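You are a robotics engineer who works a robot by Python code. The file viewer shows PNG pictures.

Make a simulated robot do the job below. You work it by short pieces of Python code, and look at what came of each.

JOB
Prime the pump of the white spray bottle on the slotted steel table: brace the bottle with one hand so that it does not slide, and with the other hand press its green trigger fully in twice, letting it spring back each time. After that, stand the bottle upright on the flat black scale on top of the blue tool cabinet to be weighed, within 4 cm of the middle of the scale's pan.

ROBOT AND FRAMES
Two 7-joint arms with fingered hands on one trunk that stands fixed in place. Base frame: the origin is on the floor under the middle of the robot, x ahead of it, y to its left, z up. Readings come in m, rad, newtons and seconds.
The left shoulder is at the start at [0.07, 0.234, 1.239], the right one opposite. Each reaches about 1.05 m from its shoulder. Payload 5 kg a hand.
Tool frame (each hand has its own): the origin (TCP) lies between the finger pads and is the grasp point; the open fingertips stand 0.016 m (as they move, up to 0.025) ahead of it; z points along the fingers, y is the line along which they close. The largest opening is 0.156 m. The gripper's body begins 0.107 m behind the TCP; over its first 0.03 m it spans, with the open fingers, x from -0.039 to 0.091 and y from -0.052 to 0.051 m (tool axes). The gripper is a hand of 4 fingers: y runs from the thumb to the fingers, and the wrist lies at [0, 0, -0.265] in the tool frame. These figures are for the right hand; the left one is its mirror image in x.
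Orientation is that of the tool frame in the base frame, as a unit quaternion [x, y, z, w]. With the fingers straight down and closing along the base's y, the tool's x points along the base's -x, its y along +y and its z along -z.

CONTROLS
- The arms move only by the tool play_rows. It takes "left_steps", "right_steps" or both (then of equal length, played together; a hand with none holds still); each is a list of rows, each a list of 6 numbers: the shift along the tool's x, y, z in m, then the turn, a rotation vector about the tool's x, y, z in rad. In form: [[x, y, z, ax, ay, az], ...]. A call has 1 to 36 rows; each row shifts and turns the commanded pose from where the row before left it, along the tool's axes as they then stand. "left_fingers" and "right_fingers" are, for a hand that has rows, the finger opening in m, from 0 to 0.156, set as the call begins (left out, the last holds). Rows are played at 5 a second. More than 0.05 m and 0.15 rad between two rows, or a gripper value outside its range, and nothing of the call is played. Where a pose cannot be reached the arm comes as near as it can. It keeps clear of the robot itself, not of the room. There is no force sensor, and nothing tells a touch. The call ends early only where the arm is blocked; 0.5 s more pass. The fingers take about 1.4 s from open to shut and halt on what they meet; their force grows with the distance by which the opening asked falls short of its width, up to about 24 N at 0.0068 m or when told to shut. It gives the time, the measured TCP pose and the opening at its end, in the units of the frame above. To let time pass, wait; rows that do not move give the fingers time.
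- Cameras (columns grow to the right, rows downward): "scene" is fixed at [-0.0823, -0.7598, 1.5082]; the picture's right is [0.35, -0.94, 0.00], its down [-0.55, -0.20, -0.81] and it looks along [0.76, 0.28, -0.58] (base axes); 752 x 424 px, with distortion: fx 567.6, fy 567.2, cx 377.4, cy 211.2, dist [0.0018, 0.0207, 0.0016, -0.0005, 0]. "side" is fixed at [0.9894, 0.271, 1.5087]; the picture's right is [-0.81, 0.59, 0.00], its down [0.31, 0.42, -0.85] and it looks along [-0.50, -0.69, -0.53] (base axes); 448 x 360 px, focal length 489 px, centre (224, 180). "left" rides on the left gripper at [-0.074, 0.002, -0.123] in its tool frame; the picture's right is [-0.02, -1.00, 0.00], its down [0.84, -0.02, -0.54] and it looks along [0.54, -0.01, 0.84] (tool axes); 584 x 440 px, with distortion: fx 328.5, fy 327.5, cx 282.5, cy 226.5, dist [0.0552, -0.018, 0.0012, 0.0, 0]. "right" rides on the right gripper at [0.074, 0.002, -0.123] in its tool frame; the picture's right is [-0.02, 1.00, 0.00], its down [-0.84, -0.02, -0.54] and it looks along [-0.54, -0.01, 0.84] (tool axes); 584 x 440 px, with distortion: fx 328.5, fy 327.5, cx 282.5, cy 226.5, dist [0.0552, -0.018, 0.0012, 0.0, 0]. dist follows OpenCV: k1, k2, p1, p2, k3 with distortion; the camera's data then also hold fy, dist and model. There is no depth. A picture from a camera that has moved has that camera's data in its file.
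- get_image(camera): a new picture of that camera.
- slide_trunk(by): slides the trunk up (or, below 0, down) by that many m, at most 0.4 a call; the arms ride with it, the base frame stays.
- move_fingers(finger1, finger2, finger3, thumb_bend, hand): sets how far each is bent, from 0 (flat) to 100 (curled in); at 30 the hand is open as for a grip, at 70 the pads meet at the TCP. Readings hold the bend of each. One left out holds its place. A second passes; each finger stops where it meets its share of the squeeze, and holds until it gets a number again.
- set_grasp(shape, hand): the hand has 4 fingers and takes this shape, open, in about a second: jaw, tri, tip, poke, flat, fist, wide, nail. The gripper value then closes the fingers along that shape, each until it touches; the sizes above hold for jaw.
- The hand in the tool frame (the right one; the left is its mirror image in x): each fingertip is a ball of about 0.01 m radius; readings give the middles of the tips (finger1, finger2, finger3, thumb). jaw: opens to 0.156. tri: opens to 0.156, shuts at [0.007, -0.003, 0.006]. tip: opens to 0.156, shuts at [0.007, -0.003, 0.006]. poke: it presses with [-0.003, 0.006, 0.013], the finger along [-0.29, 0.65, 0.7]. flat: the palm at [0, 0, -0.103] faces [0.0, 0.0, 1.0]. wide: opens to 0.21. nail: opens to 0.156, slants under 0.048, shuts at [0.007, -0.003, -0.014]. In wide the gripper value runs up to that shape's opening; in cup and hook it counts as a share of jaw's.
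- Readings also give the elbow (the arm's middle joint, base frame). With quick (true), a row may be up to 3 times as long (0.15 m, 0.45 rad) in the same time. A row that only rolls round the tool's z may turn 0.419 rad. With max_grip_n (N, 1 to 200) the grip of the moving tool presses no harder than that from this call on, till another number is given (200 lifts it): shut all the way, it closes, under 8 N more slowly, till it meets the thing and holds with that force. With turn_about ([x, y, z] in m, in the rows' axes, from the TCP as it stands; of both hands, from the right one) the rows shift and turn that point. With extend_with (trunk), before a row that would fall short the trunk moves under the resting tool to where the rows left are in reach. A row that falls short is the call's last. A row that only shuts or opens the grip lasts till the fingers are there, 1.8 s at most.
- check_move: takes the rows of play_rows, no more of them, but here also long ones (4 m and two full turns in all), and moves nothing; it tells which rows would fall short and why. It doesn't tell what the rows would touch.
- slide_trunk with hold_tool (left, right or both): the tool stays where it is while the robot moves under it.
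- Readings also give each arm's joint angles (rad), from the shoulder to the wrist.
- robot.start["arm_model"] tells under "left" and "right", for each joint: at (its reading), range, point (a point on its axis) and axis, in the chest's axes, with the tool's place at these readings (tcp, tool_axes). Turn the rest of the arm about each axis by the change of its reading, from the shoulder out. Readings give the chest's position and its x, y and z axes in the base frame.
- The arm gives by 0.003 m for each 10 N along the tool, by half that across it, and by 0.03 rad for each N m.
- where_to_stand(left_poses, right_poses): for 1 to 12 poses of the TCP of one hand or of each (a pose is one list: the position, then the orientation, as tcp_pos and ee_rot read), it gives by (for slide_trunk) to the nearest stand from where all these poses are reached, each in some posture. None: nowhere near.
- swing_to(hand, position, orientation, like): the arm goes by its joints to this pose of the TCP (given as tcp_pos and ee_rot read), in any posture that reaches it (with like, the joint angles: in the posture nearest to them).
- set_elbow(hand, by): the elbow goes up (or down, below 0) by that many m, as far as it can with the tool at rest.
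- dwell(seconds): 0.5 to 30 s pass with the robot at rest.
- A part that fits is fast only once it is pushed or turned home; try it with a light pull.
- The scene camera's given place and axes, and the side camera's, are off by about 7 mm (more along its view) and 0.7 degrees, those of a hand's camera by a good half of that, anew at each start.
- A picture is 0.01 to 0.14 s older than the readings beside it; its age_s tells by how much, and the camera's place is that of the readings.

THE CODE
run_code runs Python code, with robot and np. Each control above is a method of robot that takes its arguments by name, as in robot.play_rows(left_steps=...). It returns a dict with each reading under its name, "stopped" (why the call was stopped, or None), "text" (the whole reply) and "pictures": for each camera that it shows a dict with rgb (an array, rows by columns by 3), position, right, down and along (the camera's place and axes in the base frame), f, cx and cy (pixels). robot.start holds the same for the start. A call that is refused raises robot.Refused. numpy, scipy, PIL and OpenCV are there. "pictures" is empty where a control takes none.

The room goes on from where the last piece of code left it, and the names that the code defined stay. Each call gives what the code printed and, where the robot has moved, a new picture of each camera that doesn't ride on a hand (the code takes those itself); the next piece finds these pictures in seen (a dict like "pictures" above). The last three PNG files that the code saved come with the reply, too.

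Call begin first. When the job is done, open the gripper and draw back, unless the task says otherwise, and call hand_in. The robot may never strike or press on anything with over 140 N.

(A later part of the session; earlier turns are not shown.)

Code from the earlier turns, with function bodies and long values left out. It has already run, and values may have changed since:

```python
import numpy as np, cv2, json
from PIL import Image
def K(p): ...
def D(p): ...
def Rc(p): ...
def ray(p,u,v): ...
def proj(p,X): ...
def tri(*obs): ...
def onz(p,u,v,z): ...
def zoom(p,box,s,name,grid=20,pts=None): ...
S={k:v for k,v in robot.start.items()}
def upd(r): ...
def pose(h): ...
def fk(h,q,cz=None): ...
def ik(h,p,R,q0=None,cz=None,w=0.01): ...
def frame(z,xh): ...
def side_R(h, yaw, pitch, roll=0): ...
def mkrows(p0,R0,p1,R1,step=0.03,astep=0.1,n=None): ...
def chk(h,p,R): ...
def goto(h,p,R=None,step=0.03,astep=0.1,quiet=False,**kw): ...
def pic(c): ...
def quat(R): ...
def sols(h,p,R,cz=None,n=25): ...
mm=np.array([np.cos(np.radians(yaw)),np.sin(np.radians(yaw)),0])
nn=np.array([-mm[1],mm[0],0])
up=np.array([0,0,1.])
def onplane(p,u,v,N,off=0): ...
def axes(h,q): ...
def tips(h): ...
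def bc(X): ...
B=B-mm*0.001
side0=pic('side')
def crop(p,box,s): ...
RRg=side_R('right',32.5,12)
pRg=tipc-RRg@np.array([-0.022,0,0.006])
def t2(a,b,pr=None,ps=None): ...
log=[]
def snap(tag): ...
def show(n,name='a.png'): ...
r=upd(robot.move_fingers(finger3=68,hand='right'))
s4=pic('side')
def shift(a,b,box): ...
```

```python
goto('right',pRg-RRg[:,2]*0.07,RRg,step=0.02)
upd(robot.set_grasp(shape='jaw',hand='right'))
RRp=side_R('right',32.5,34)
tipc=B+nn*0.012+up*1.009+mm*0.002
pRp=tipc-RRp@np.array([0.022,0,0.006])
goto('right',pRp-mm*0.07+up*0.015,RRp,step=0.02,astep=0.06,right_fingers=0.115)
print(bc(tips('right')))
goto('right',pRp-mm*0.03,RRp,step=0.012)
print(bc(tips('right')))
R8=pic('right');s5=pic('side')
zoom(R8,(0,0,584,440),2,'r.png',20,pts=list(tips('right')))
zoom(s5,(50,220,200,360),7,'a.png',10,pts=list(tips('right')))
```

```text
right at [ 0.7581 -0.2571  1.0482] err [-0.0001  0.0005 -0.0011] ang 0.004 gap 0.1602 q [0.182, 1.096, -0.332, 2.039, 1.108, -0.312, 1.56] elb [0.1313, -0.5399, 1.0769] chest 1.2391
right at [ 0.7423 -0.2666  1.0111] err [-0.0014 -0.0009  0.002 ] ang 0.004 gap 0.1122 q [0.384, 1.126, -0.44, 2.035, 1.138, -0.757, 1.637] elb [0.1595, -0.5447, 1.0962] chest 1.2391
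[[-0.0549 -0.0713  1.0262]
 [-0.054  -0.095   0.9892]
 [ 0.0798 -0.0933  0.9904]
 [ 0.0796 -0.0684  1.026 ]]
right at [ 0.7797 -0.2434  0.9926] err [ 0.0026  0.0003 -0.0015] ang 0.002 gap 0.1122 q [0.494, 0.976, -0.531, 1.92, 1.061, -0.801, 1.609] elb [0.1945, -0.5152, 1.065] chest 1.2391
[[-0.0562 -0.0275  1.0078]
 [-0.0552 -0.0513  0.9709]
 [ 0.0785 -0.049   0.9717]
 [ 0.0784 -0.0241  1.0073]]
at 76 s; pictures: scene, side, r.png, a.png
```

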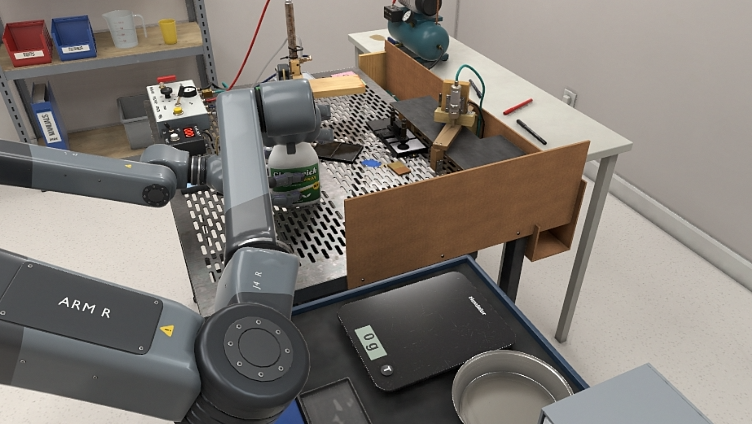

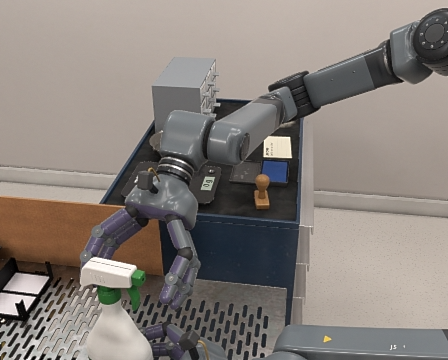

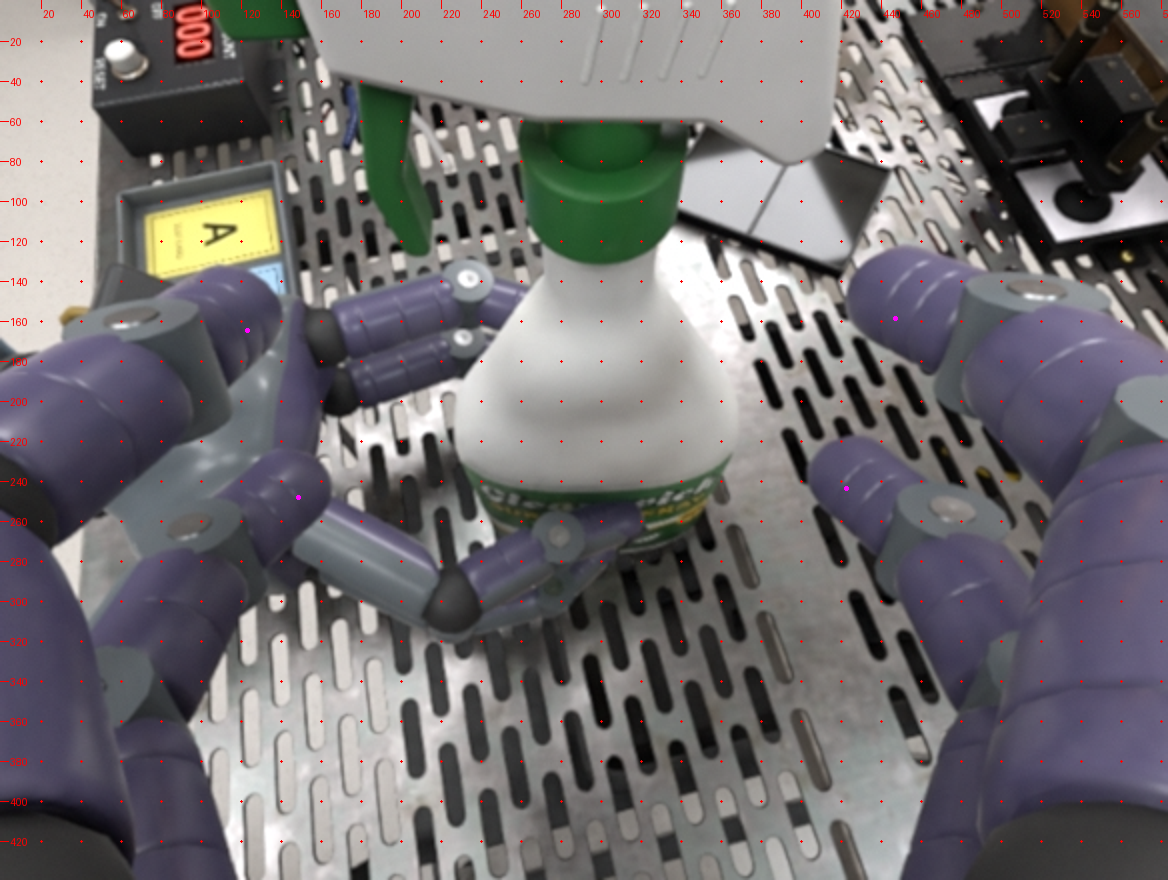

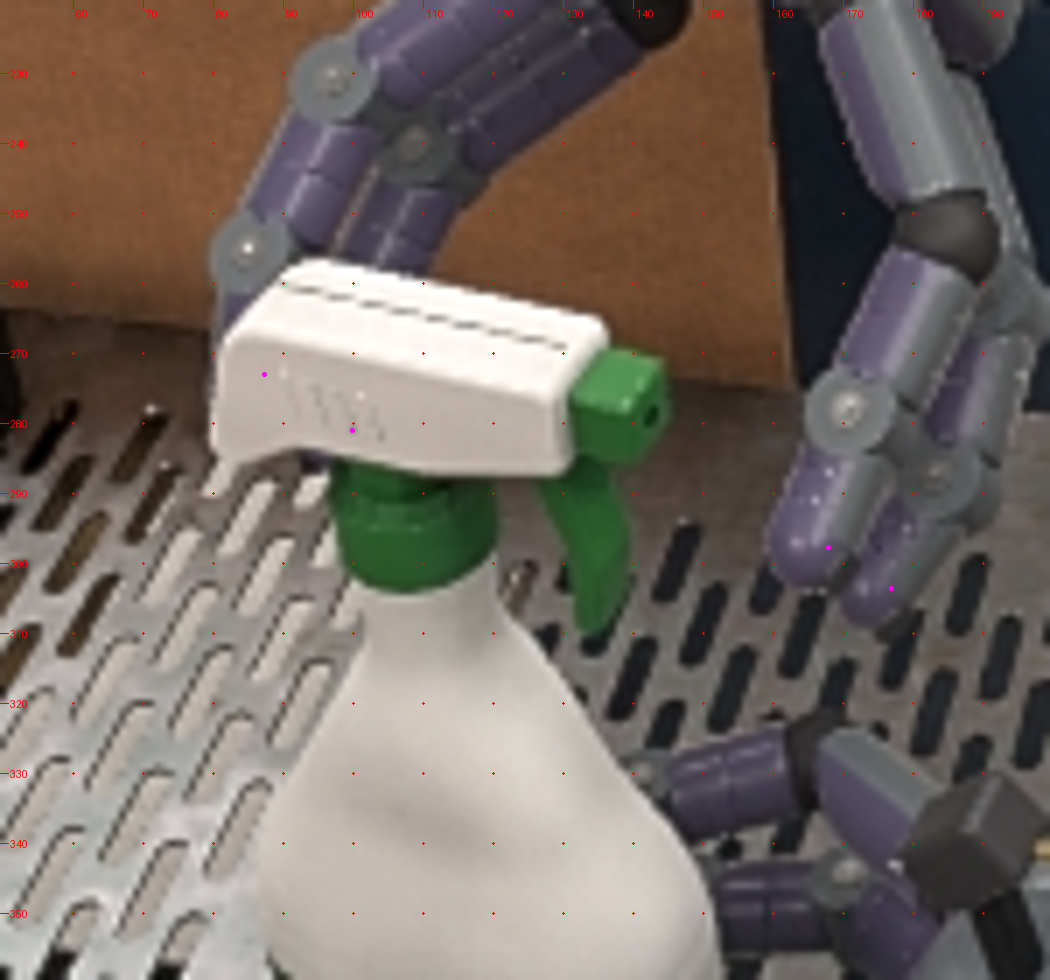

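```python
def nudge(h,d,n=1,**kw):
    R=pose(h)[1];return upd(robot.play_rows(**{h+'_steps':[[float(x) for x in np.r_[R.T@np.array(d)/n,0,0,0]]]*n},**kw))
pRp=pRp+nn*0.002
goto('right',pRp,RRp,step=0.01)
nudge('right',[0,0,0],right_fingers=0.072)
print(S['right_finger_gap'],bc(tips('right')))
R9=pic('right');s6=pic('side')
zoom(R9,(100,30,460,300),3,'r.png',20,pts=list(tips('right')))
zoom(s6,(60,240,180,340),8,'a.png',10,pts=list(tips('right')))
```

```text
right at [ 0.8002 -0.2255  0.9955] err [-0.0009  0.      0.0014] ang 0.006 gap 0.1122 q [0.569, 0.892, -0.576, 1.855, 1.014, -0.836, 1.607] elb [0.22, -0.497, 1.058] chest 1.2391
0.0719 [[-0.0303  0.0003  1.0106]
 [-0.0288 -0.0248  0.9747]
 [ 0.061  -0.0228  0.9733]
 [ 0.0614  0.0022  1.0101]]
at 78 s; pictures: scene, side, r.png, a.png
```

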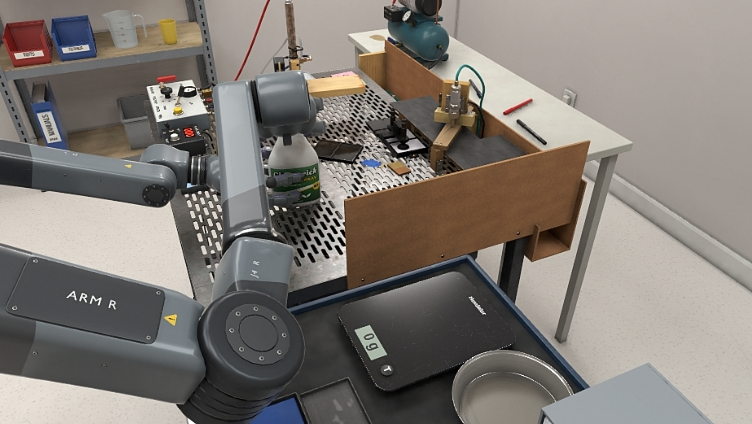

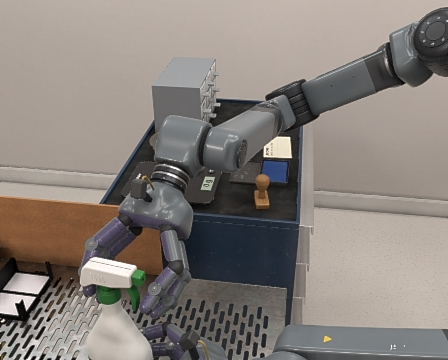

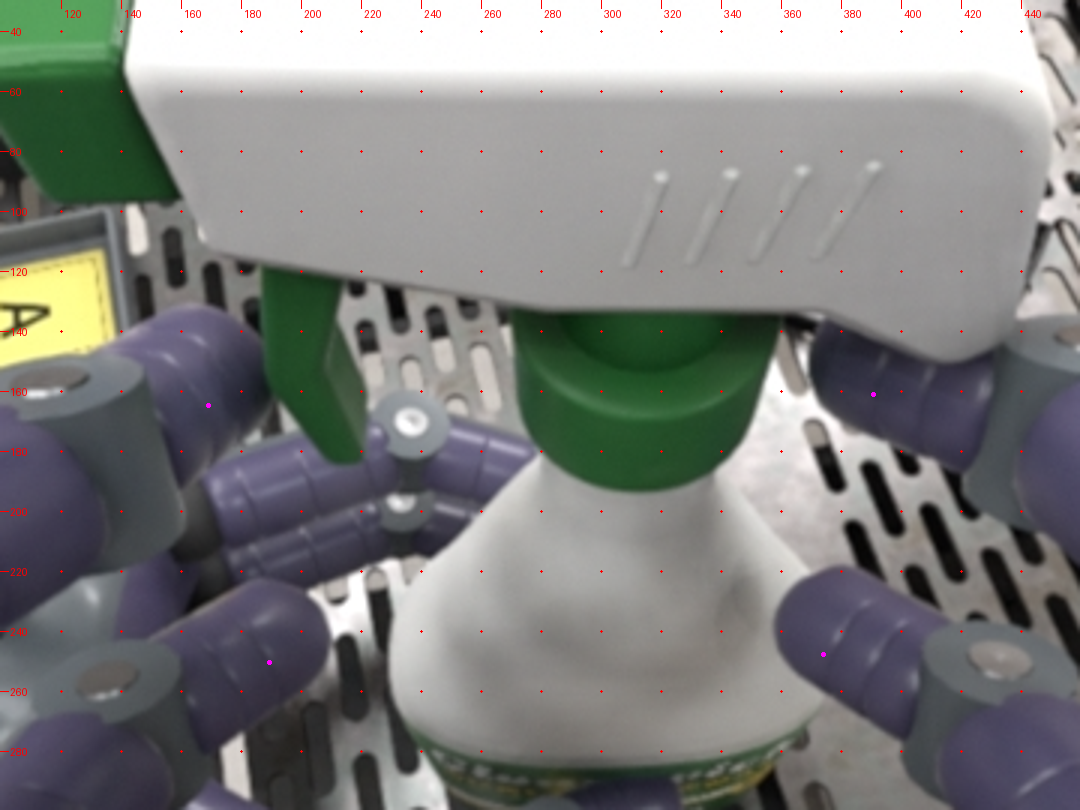

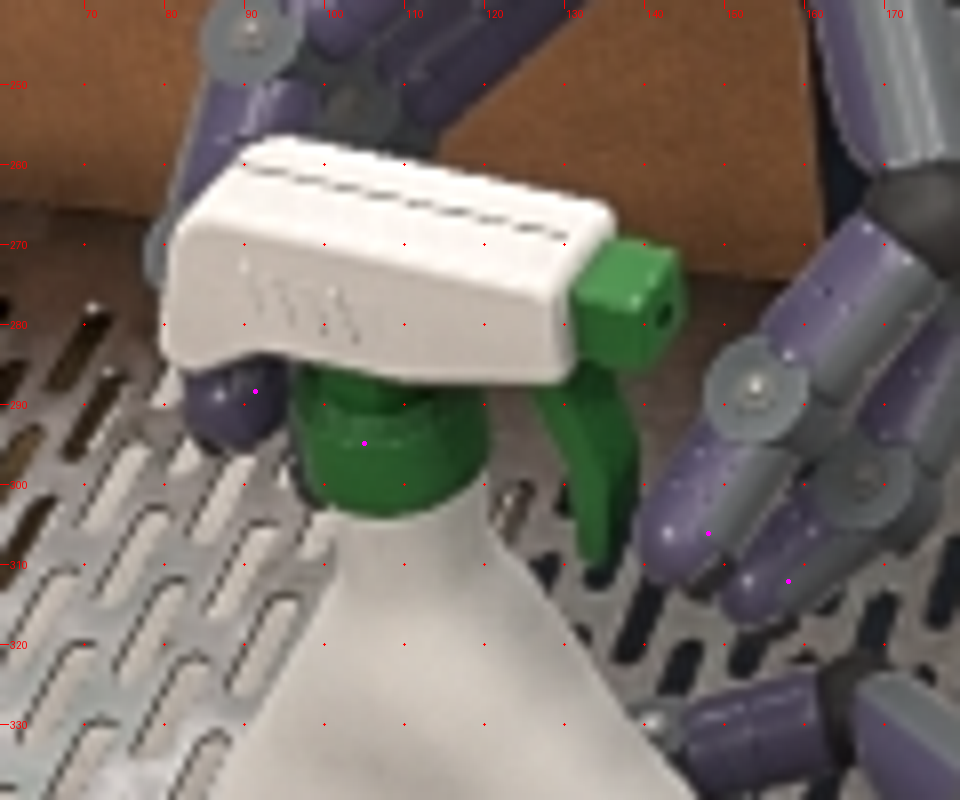

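```python
def snap(tag):
    a=pic('right');b=pic('side')
    im=np.hstack([crop(a,(130,70,450,260),2),crop(b,(65,245,175,340),4)]).copy()
    cv2.putText(im,tag,(5,20),0,0.7,(255,0,0),2);log.append((tag,a,b,im))
    print(tag,'t',S['time_s'],'gap',S['right_finger_gap'],S['right_bend'],'tcp',bc(pose('right')[0])[0],bc(tips('right')).round(4).tolist(),'head',np.round(shift(b,side0,(92,266,143,286)),1))
nudge('right',-nn*0.001,right_fingers=0.060);snap('0.060')
nudge('right',-nn*0.002,n=2,right_fingers=0.050);snap('0.050')
nudge('right',[0,0,0],n=3,right_fingers=0.044);snap('0.044')
show(3)
```

```text
0.060 t 79.2 gap 0.0513 [58.0, 64.0, 64.0, 55.0] tcp [ 0.0127 -0.0154  0.9943] [[-0.0215, 0.0008, 1.0094], [-0.0102, -0.0254, 0.9751], [0.0362, -0.0249, 0.9746], [0.0494, 0.0018, 1.0094]] head [0.4 0.2 1. ]
0.050 t 80.7 gap 0.0515 [57.0, 61.0, 62.0, 56.0] tcp [ 0.0122 -0.0154  0.9937] [[-0.0235, 0.0013, 1.0092], [-0.0149, -0.0245, 0.9741], [0.0392, -0.0243, 0.9722], [0.0505, 0.0023, 1.0079]] head [-0.8  0.4  1. ]
0.044 t 82.0 gap 0.0414 [57.0, 67.0, 64.0, 58.0] tcp [ 0.0122 -0.016   0.9941] [[-0.0224, 0.0021, 1.0085], [-0.0056, -0.0261, 0.9747], [0.0351, -0.024, 0.9727], [0.0472, 0.0026, 1.0083]] head [-0.8  1.   1. ]
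at 82 s; pictures: scene, side, a.png
```

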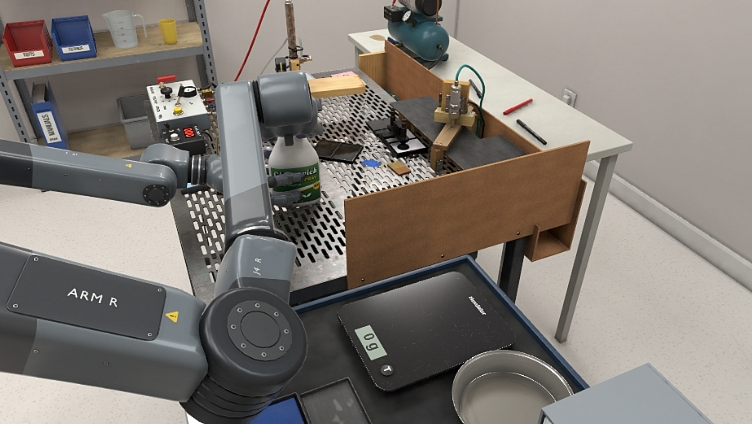

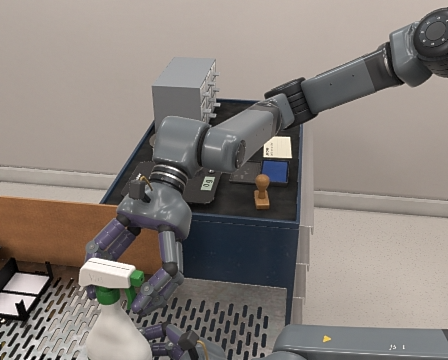

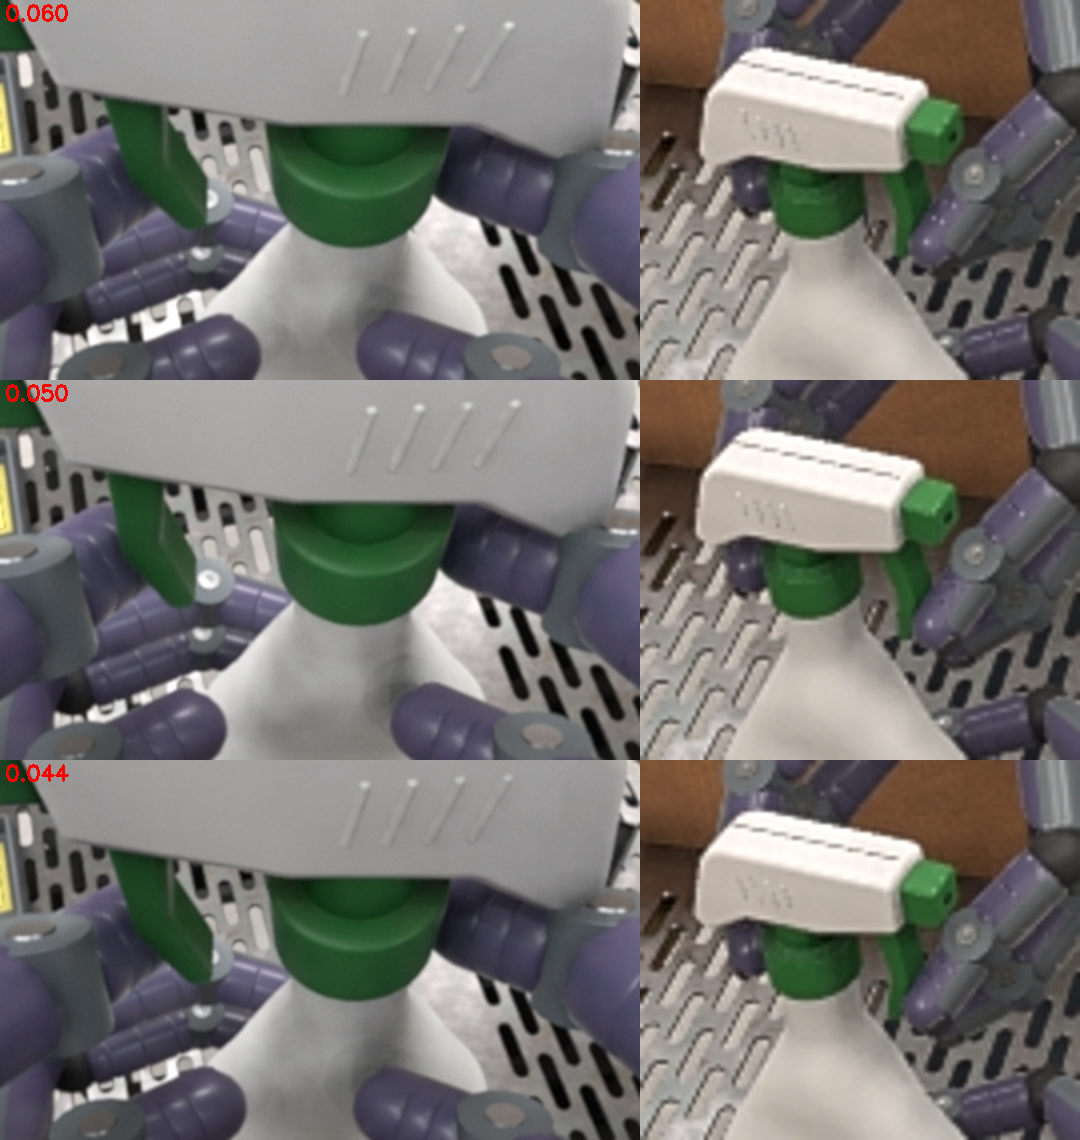

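```python
nudge('right',-nn*0.002,n=3,right_fingers=0.036);snap('0.036')
nudge('right',-nn*0.002,n=3,right_fingers=0.028);snap('0.028')
upd(robot.dwell(seconds=1));snap('wait')
show(3)
```

```text
0.036 t 83.7 gap 0.0429 [58.0, 65.0, 64.0, 58.0] tcp [ 0.0106 -0.0156  0.9948] [[-0.024, 0.0025, 1.0092], [-0.0099, -0.0247, 0.9748], [0.0335, -0.0238, 0.9738], [0.0456, 0.003, 1.009]] head [-0.6  0.2  1. ]
0.028 t 84.9 gap 0.034 [59.0, 72.0, 73.0, 60.0] tcp [ 0.0085 -0.0152  0.9933] [[-0.0225, 0.002, 1.0077], [0.0014, -0.0281, 0.9761], [0.0159, -0.029, 0.9758], [0.0383, 0.0022, 1.0062]] head [-1.2  0.   1. ]
wait t 85.9 gap 0.034 [59.0, 72.0, 72.0, 60.0] tcp [ 0.0083 -0.0152  0.9933] [[-0.0227, 0.002, 1.0076], [0.0011, -0.0282, 0.9761], [0.0157, -0.0291, 0.9758], [0.0377, 0.0028, 1.0075]] head [-1.6 -0.2  1. ]
at 86 s; pictures: scene, side, a.png
```

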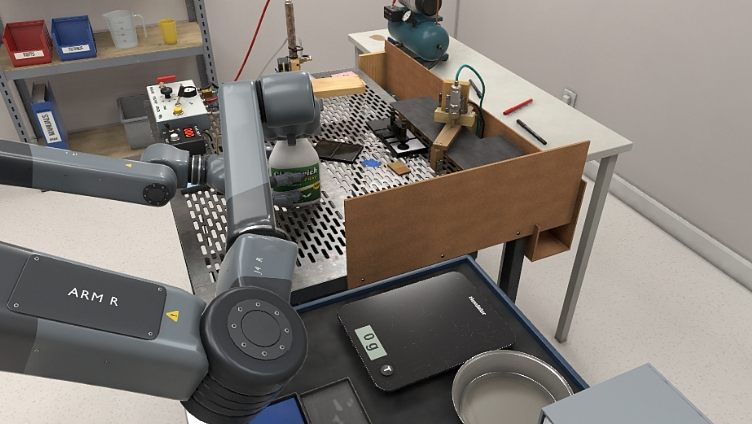

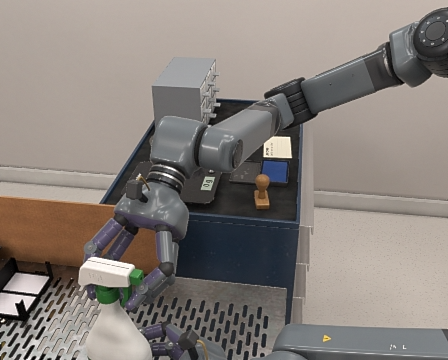

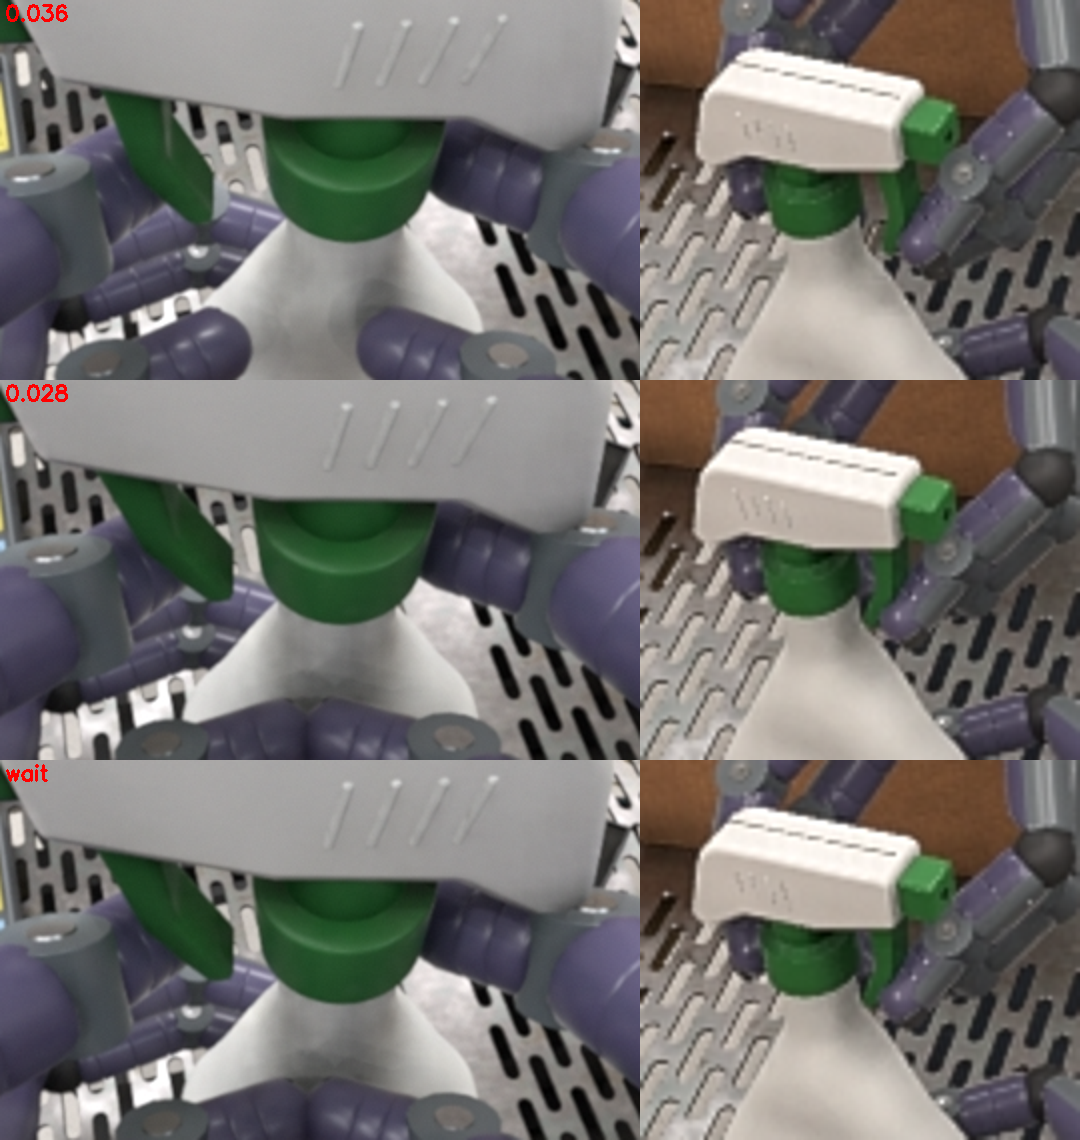

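```python
nudge('right',[0,0,0],n=4,right_fingers=0.020);snap('0.020')
nudge('right',[0,0,0],n=4,right_fingers=0.0);snap('0.0')
show(3)
```

```text
0.020 t 87.2 gap 0.034 [59.0, 72.0, 72.0, 60.0] tcp [ 0.0083 -0.0152  0.9933] [[-0.0227, 0.0019, 1.0077], [0.0011, -0.0282, 0.9761], [0.0156, -0.0291, 0.9758], [0.0377, 0.0028, 1.0074]] head [-1.6  0.   1. ]
0.0 t 88.5 gap 0.034 [59.0, 72.0, 72.0, 60.0] tcp [ 0.0082 -0.0151  0.9933] [[-0.0228, 0.002, 1.0077], [0.0011, -0.0281, 0.9761], [0.0156, -0.029, 0.9758], [0.0376, 0.0029, 1.0074]] head [-1.6  0.   1. ]
at 88 s; pictures: scene, side, a.png
```

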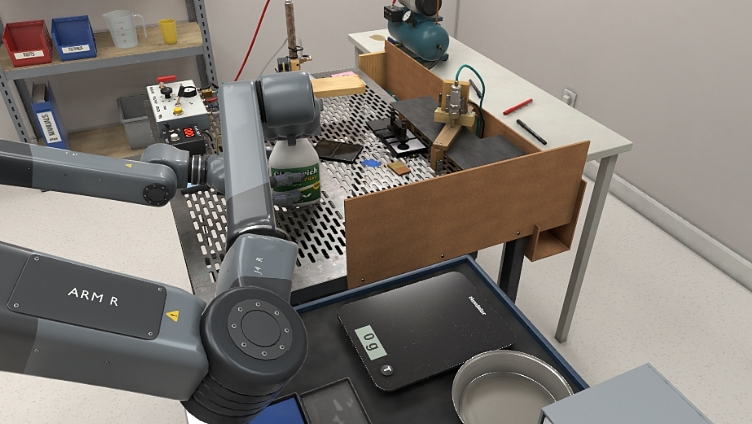

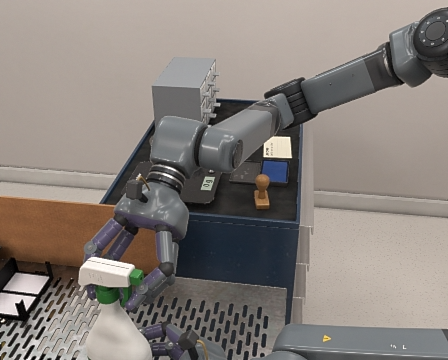

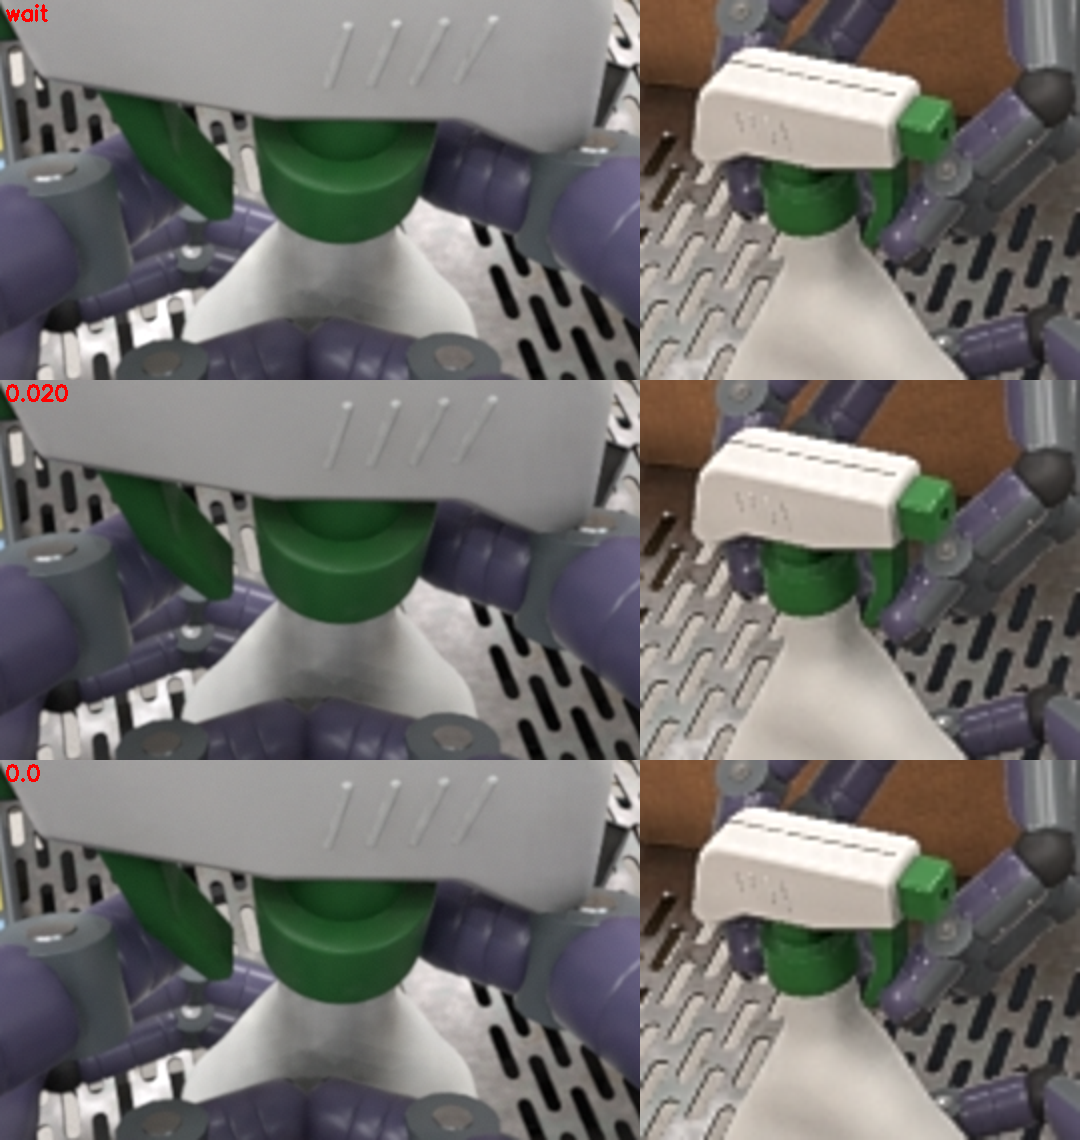

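```python
def rect(p,off=-0.005,n0=0.065,n1=-0.025,z0=1.06,z1=0.98,s=8000):
    ns=np.arange(n0,n1,-1/s);zs=np.arange(z0,z1,-1/s);N,Z=np.meshgrid(ns,zs)
    X=B+N[...,None]*nn+off*mm+Z[...,None]*up
    uv=proj(p,X.reshape(-1,3)).reshape(N.shape+(2,)).astype(np.float32)
    im=cv2.remap(p['rgb'],uv[...,0],uv[...,1],cv2.INTER_CUBIC)
    im=(255*(im/255.)**0.65).astype(np.uint8)
    for n in np.arange(-0.02,0.061,0.01):
        for z in np.arange(0.99,1.051,0.01): cv2.circle(im,(int((n0-n)*s),int((z0-z)*s)),2,(255,0,0),-1)
    return im
pA=log[-1][1]
nudge('right',-nn*0.004,n=3);snap('push4')
pB=log[-1][1]
Image.fromarray(np.hstack([rect(R9),rect(pA)])).save('b.png')
Image.fromarray(np.hstack([rect(pA),rect(pB)])).save('c.png')
show(2)
```

```text
push4 t 89.6 gap 0.034 [60.0, 72.0, 72.0, 60.0] tcp [ 0.0052 -0.015   0.9941] [[-0.025, 0.0015, 1.0088], [-0.002, -0.0279, 0.9768], [0.0125, -0.0288, 0.9766], [0.0345, 0.0029, 1.0084]] head [-3.6 -1.   1. ]
at 90 s; pictures: scene, side, b.png, c.png, a.png
```

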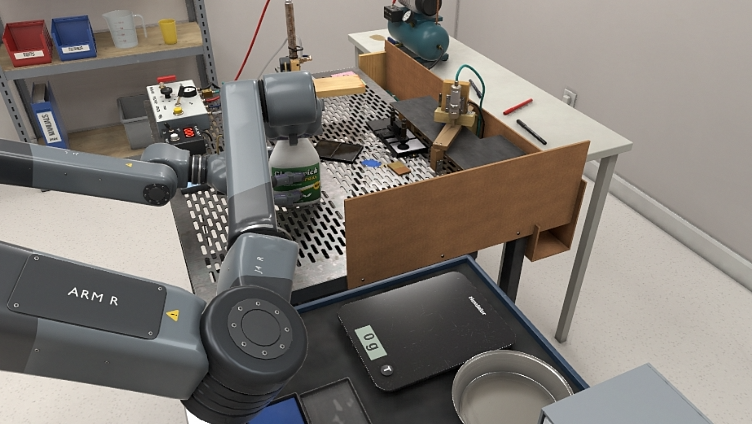

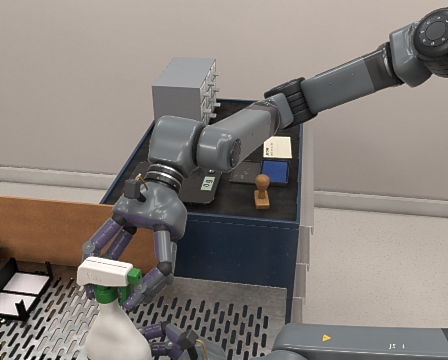

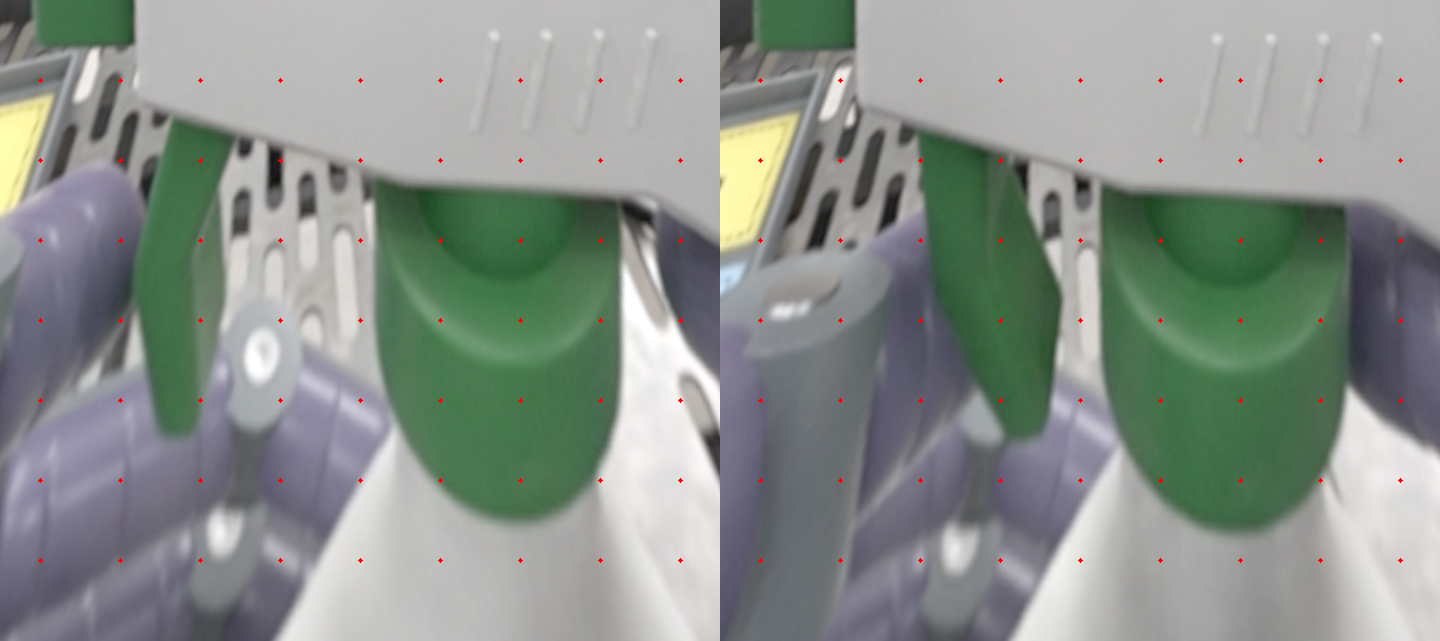

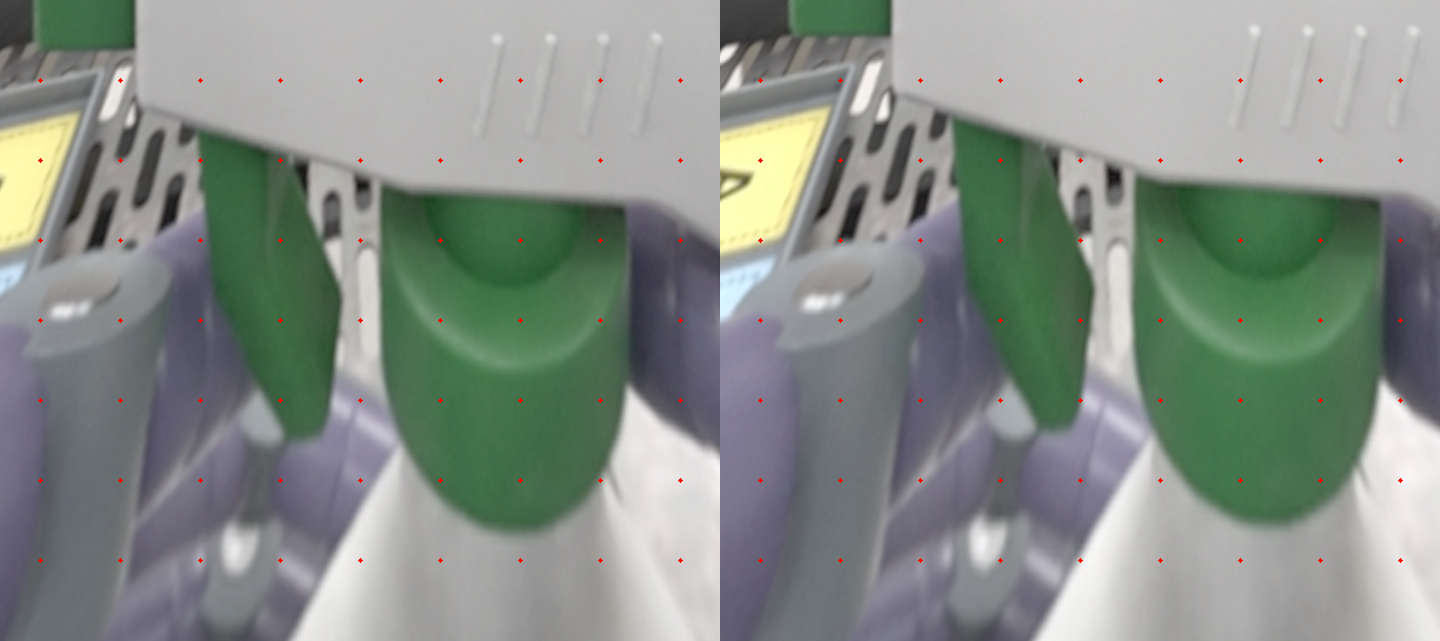

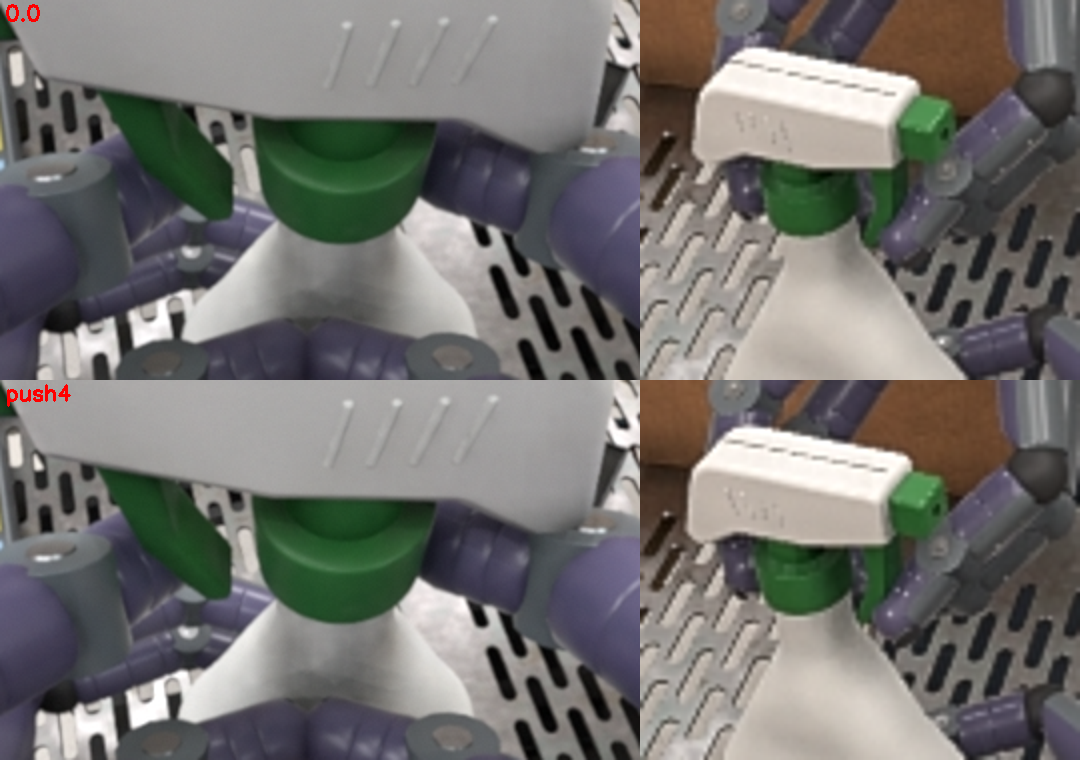

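```python
def trig(p):
    # horizontal gaps (px) between trigger's rear corner / tip and the collar
    im=p['rgb'].astype(float);g=im[...,1]-(im[...,0]+im[...,2])/2
    G=cv2.resize(g[110:200,170:300],None,fx=6,fy=6,interpolation=cv2.INTER_CUBIC)>12
    n,lab,st,cen=cv2.connectedComponentsWithStats(G.astype(np.uint8))
    ids=sorted(sorted(range(1,n),key=lambda i:-st[i,4])[:2],key=lambda i:cen[i,0])
    t,c=ids
    ys,xs=np.nonzero(lab==t);tipx=xs[ys>ys.max()-18].mean()
    return round((st[c,0]-tipx)/6,1),round((st[c,0]-(st[t,0]+st[t,2]))/6,1)
print('rest',trig(R9))
for l in log[-9:]: print(l[0],trig(l[1]))
nudge('right',nn*0.005,n=3);snap('back');print(trig(log[-1][1]))
for F in (21,18):
    nudge('right',[0,0,0],n=4,right_fingers=0.0,max_grip_n=F);snap('F%d'%F);print(trig(log[-1][1]))
show(3)
```

```text
rest (np.float64(55.6), np.float64(48.3))
0.060 (np.float64(36.5), np.float64(29.3))
0.050 (np.float64(45.4), np.float64(37.8))
0.044 (np.float64(34.7), np.float64(28.2))
0.036 (np.float64(31.7), np.float64(25.0))
0.028 (np.float64(18.6), np.float64(10.3))
wait (np.float64(18.8), np.float64(10.5))
0.020 (np.float64(19.2), np.float64(11.3))
0.0 (np.float64(18.8), np.float64(10.5))
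push4 (np.float64(19.0), np.float64(11.0))
back t 91.4 gap 0.034 [59.0, 72.0, 72.0, 60.0] tcp [ 0.0087 -0.0153  0.9928] [[-0.0224, 0.0021, 1.0078], [0.0015, -0.0282, 0.9756], [0.016, -0.0291, 0.9753], [0.0381, 0.0027, 1.0069]] head [-1.  0.  1.]
(np.float64(18.4), np.float64(10.7))
F21 t 92.7 gap 0.033 [59.0, 72.0, 72.0, 60.0] tcp [ 0.0087 -0.0159  0.9931] [[-0.0224, 0.0015, 1.008], [0.0015, -0.0284, 0.9749], [0.0155, -0.0278, 0.9751], [0.0391, 0.0027, 1.0067]] head [-0.8 -0.2  1. ]
(np.float64(18.4), np.float64(10.3))
F18 t 94.0 gap 0.0326 [59.0, 72.0, 72.0, 60.0] tcp [ 0.0087 -0.0159  0.9931] [[-0.0225, 0.0016, 1.008], [0.0014, -0.0285, 0.9749], [0.0154, -0.0279, 0.9752], [0.0384, 0.0024, 1.0074]] head [-1.  -0.2  1. ]
(np.float64(18.7), np.float64(10.5))
at 94 s; pictures: scene, side, a.png
```

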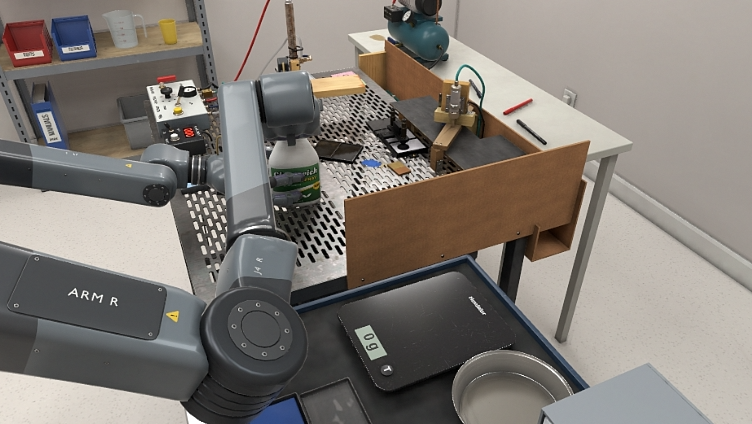

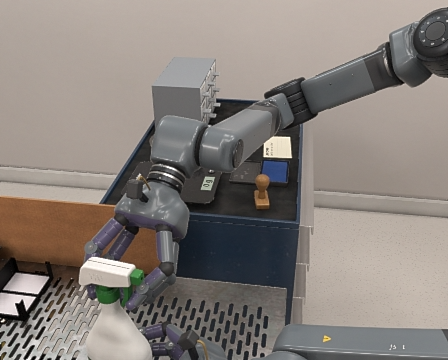

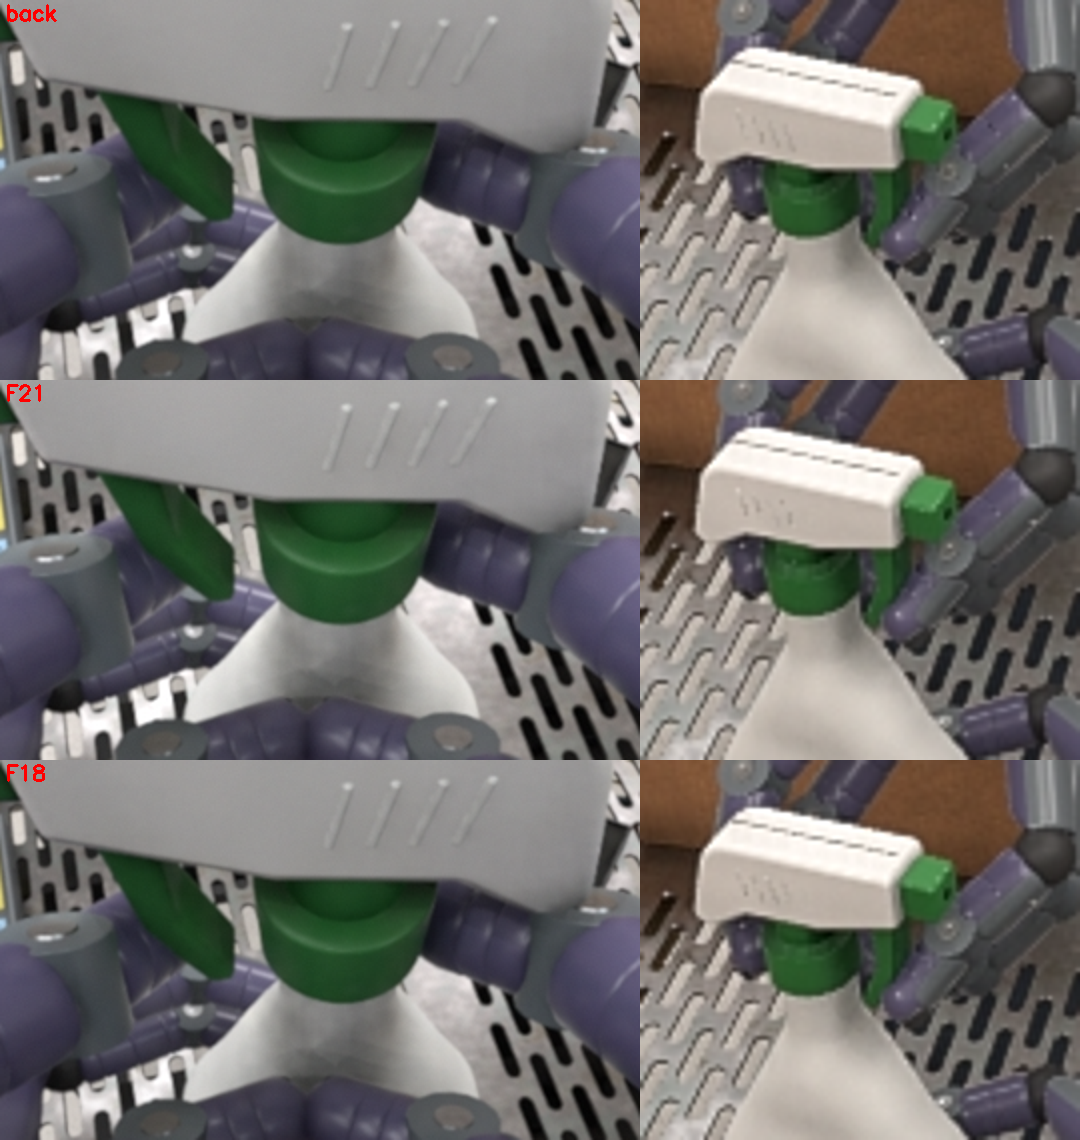

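```python
n=0
for F in (16,14,12,10,8):
    nudge('right',[0,0,0],n=4,right_fingers=0.0,max_grip_n=F);snap('F%d'%F);t=trig(log[-1][1]);print(t);n+=1
    if t[0]>20.5: break
show(min(n,3))
```

```text
F16 t 95.3 gap 0.0326 [59.0, 72.0, 72.0, 60.0] tcp [ 0.0087 -0.0159  0.9931] [[-0.0224, 0.0016, 1.008], [0.0004, -0.0289, 0.9743], [0.0174, -0.028, 0.975], [0.0385, 0.0024, 1.0073]] head [-1.2 -0.2  1. ]
(np.float64(18.4), np.float64(10.2))
F14 t 96.6 gap 0.0323 [59.0, 72.0, 72.0, 60.0] tcp [ 0.0087 -0.0157  0.9941] [[-0.0223, 0.0018, 1.0086], [0.0006, -0.0281, 0.9754], [0.0175, -0.0277, 0.976], [0.0394, 0.0023, 1.008]] head [-0.8  0.   1. ]
(np.float64(18.5), np.float64(10.3))
F12 t 97.9 gap 0.0335 [59.0, 71.0, 71.0, 60.0] tcp [ 0.0085 -0.0158  0.9941] [[-0.0224, 0.0017, 1.0087], [-0.0001, -0.0282, 0.9756], [0.0185, -0.0284, 0.9754], [0.0393, 0.0021, 1.008]] head [-1.  0.  1.]
(np.float64(18.4), np.float64(10.5))
F10 t 99.2 gap 0.0339 [59.0, 71.0, 70.0, 60.0] tcp [ 0.0087 -0.0158  0.9941] [[-0.0223, 0.0016, 1.0087], [-0.0025, -0.0278, 0.9757], [0.021, -0.0267, 0.9748], [0.0393, 0.0022, 1.0081]] head [-1.  0.  1.]
(np.float64(18.7), np.float64(10.8))
F8 t 100.5 gap 0.0344 [59.0, 70.0, 69.0, 60.0] tcp [ 0.0087 -0.0158  0.9944] [[-0.0224, 0.0016, 1.0089], [-0.0044, -0.0261, 0.9746], [0.0235, -0.0269, 0.9742], [0.0393, 0.0022, 1.0085]] head [-1.  0.  1.]
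(np.float64(18.6), np.float64(10.5))
at 101 s; pictures: scene, side, a.png
```

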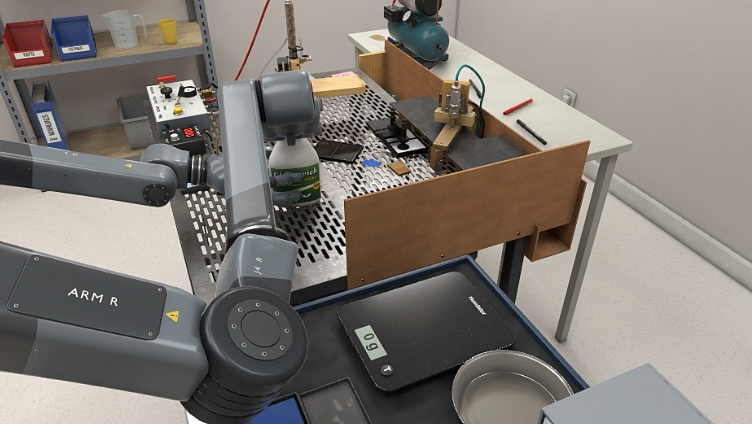

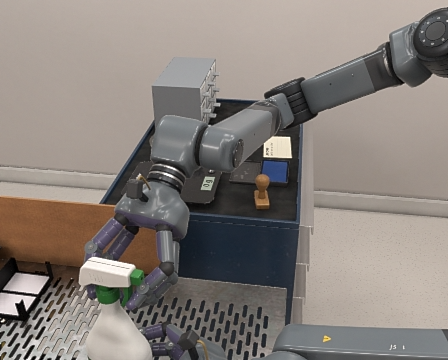

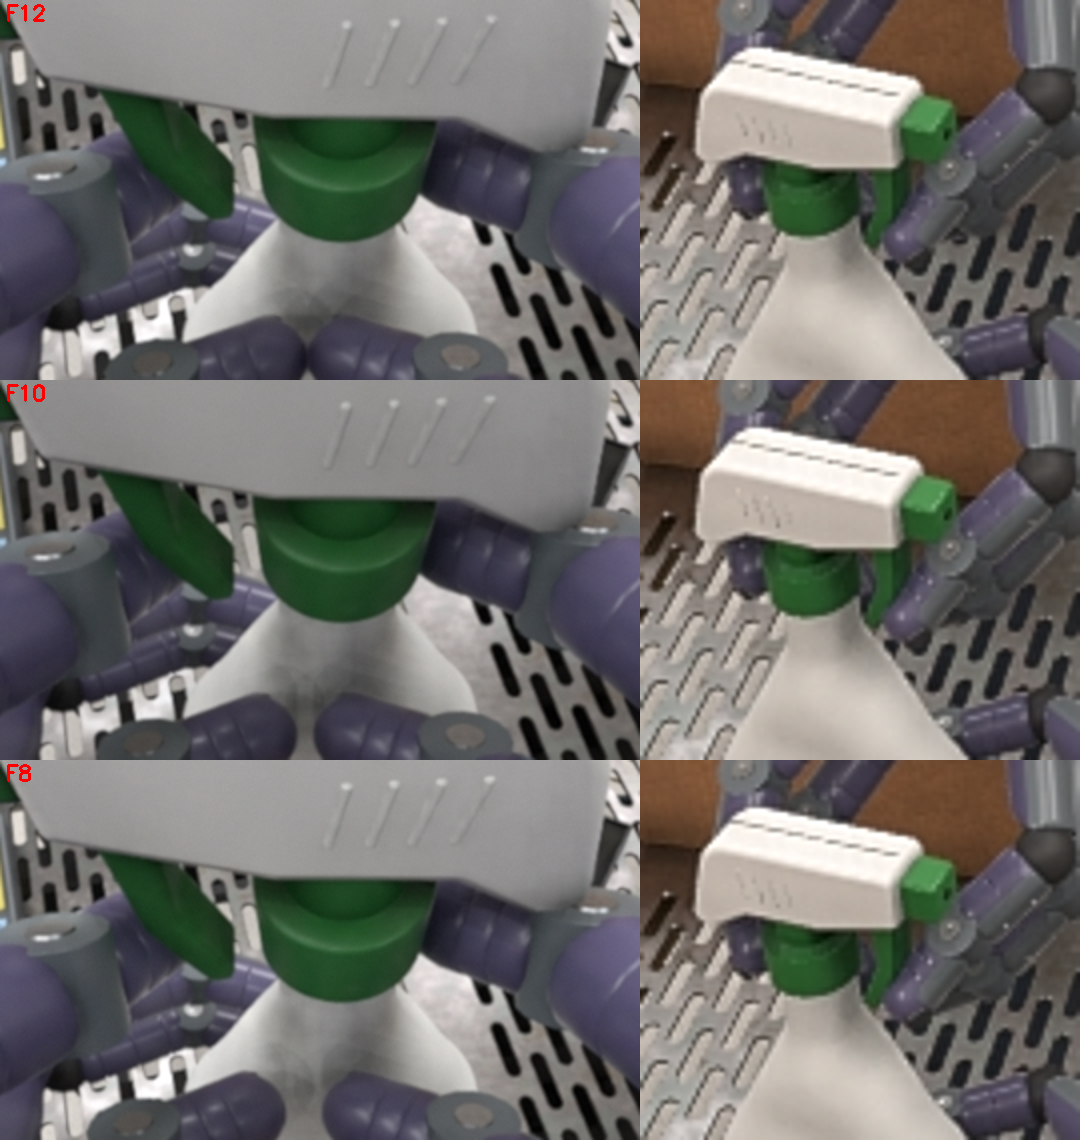

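```python
nudge('right',nn*0.0055,n=3,right_fingers=0.08,max_grip_n=200)
upd(robot.dwell(seconds=1.5));snap('released1');print(trig(log[-1][1]))
print(S['left_finger_gap'],S['left_tcp_pos'])
show(1)
Image.fromarray(np.hstack([rect(R9),rect(log[-1][1])])).save('b.png')
```

```text
released1 t 103.9 gap 0.0798 [49.0, 50.0, 50.0, 49.0] tcp [ 0.0138 -0.0139  0.9934] [[-0.0367, 0.0023, 1.0091], [-0.0355, -0.022, 0.972], [0.0629, -0.0206, 0.9718], [0.0642, 0.0039, 1.0074]] head [0.2 0.2 1. ]
(np.float64(56.0), np.float64(48.5))
0.051 [0.8186, -0.2254, 0.8598]
at 104 s; pictures: scene, side, a.png, b.png
```

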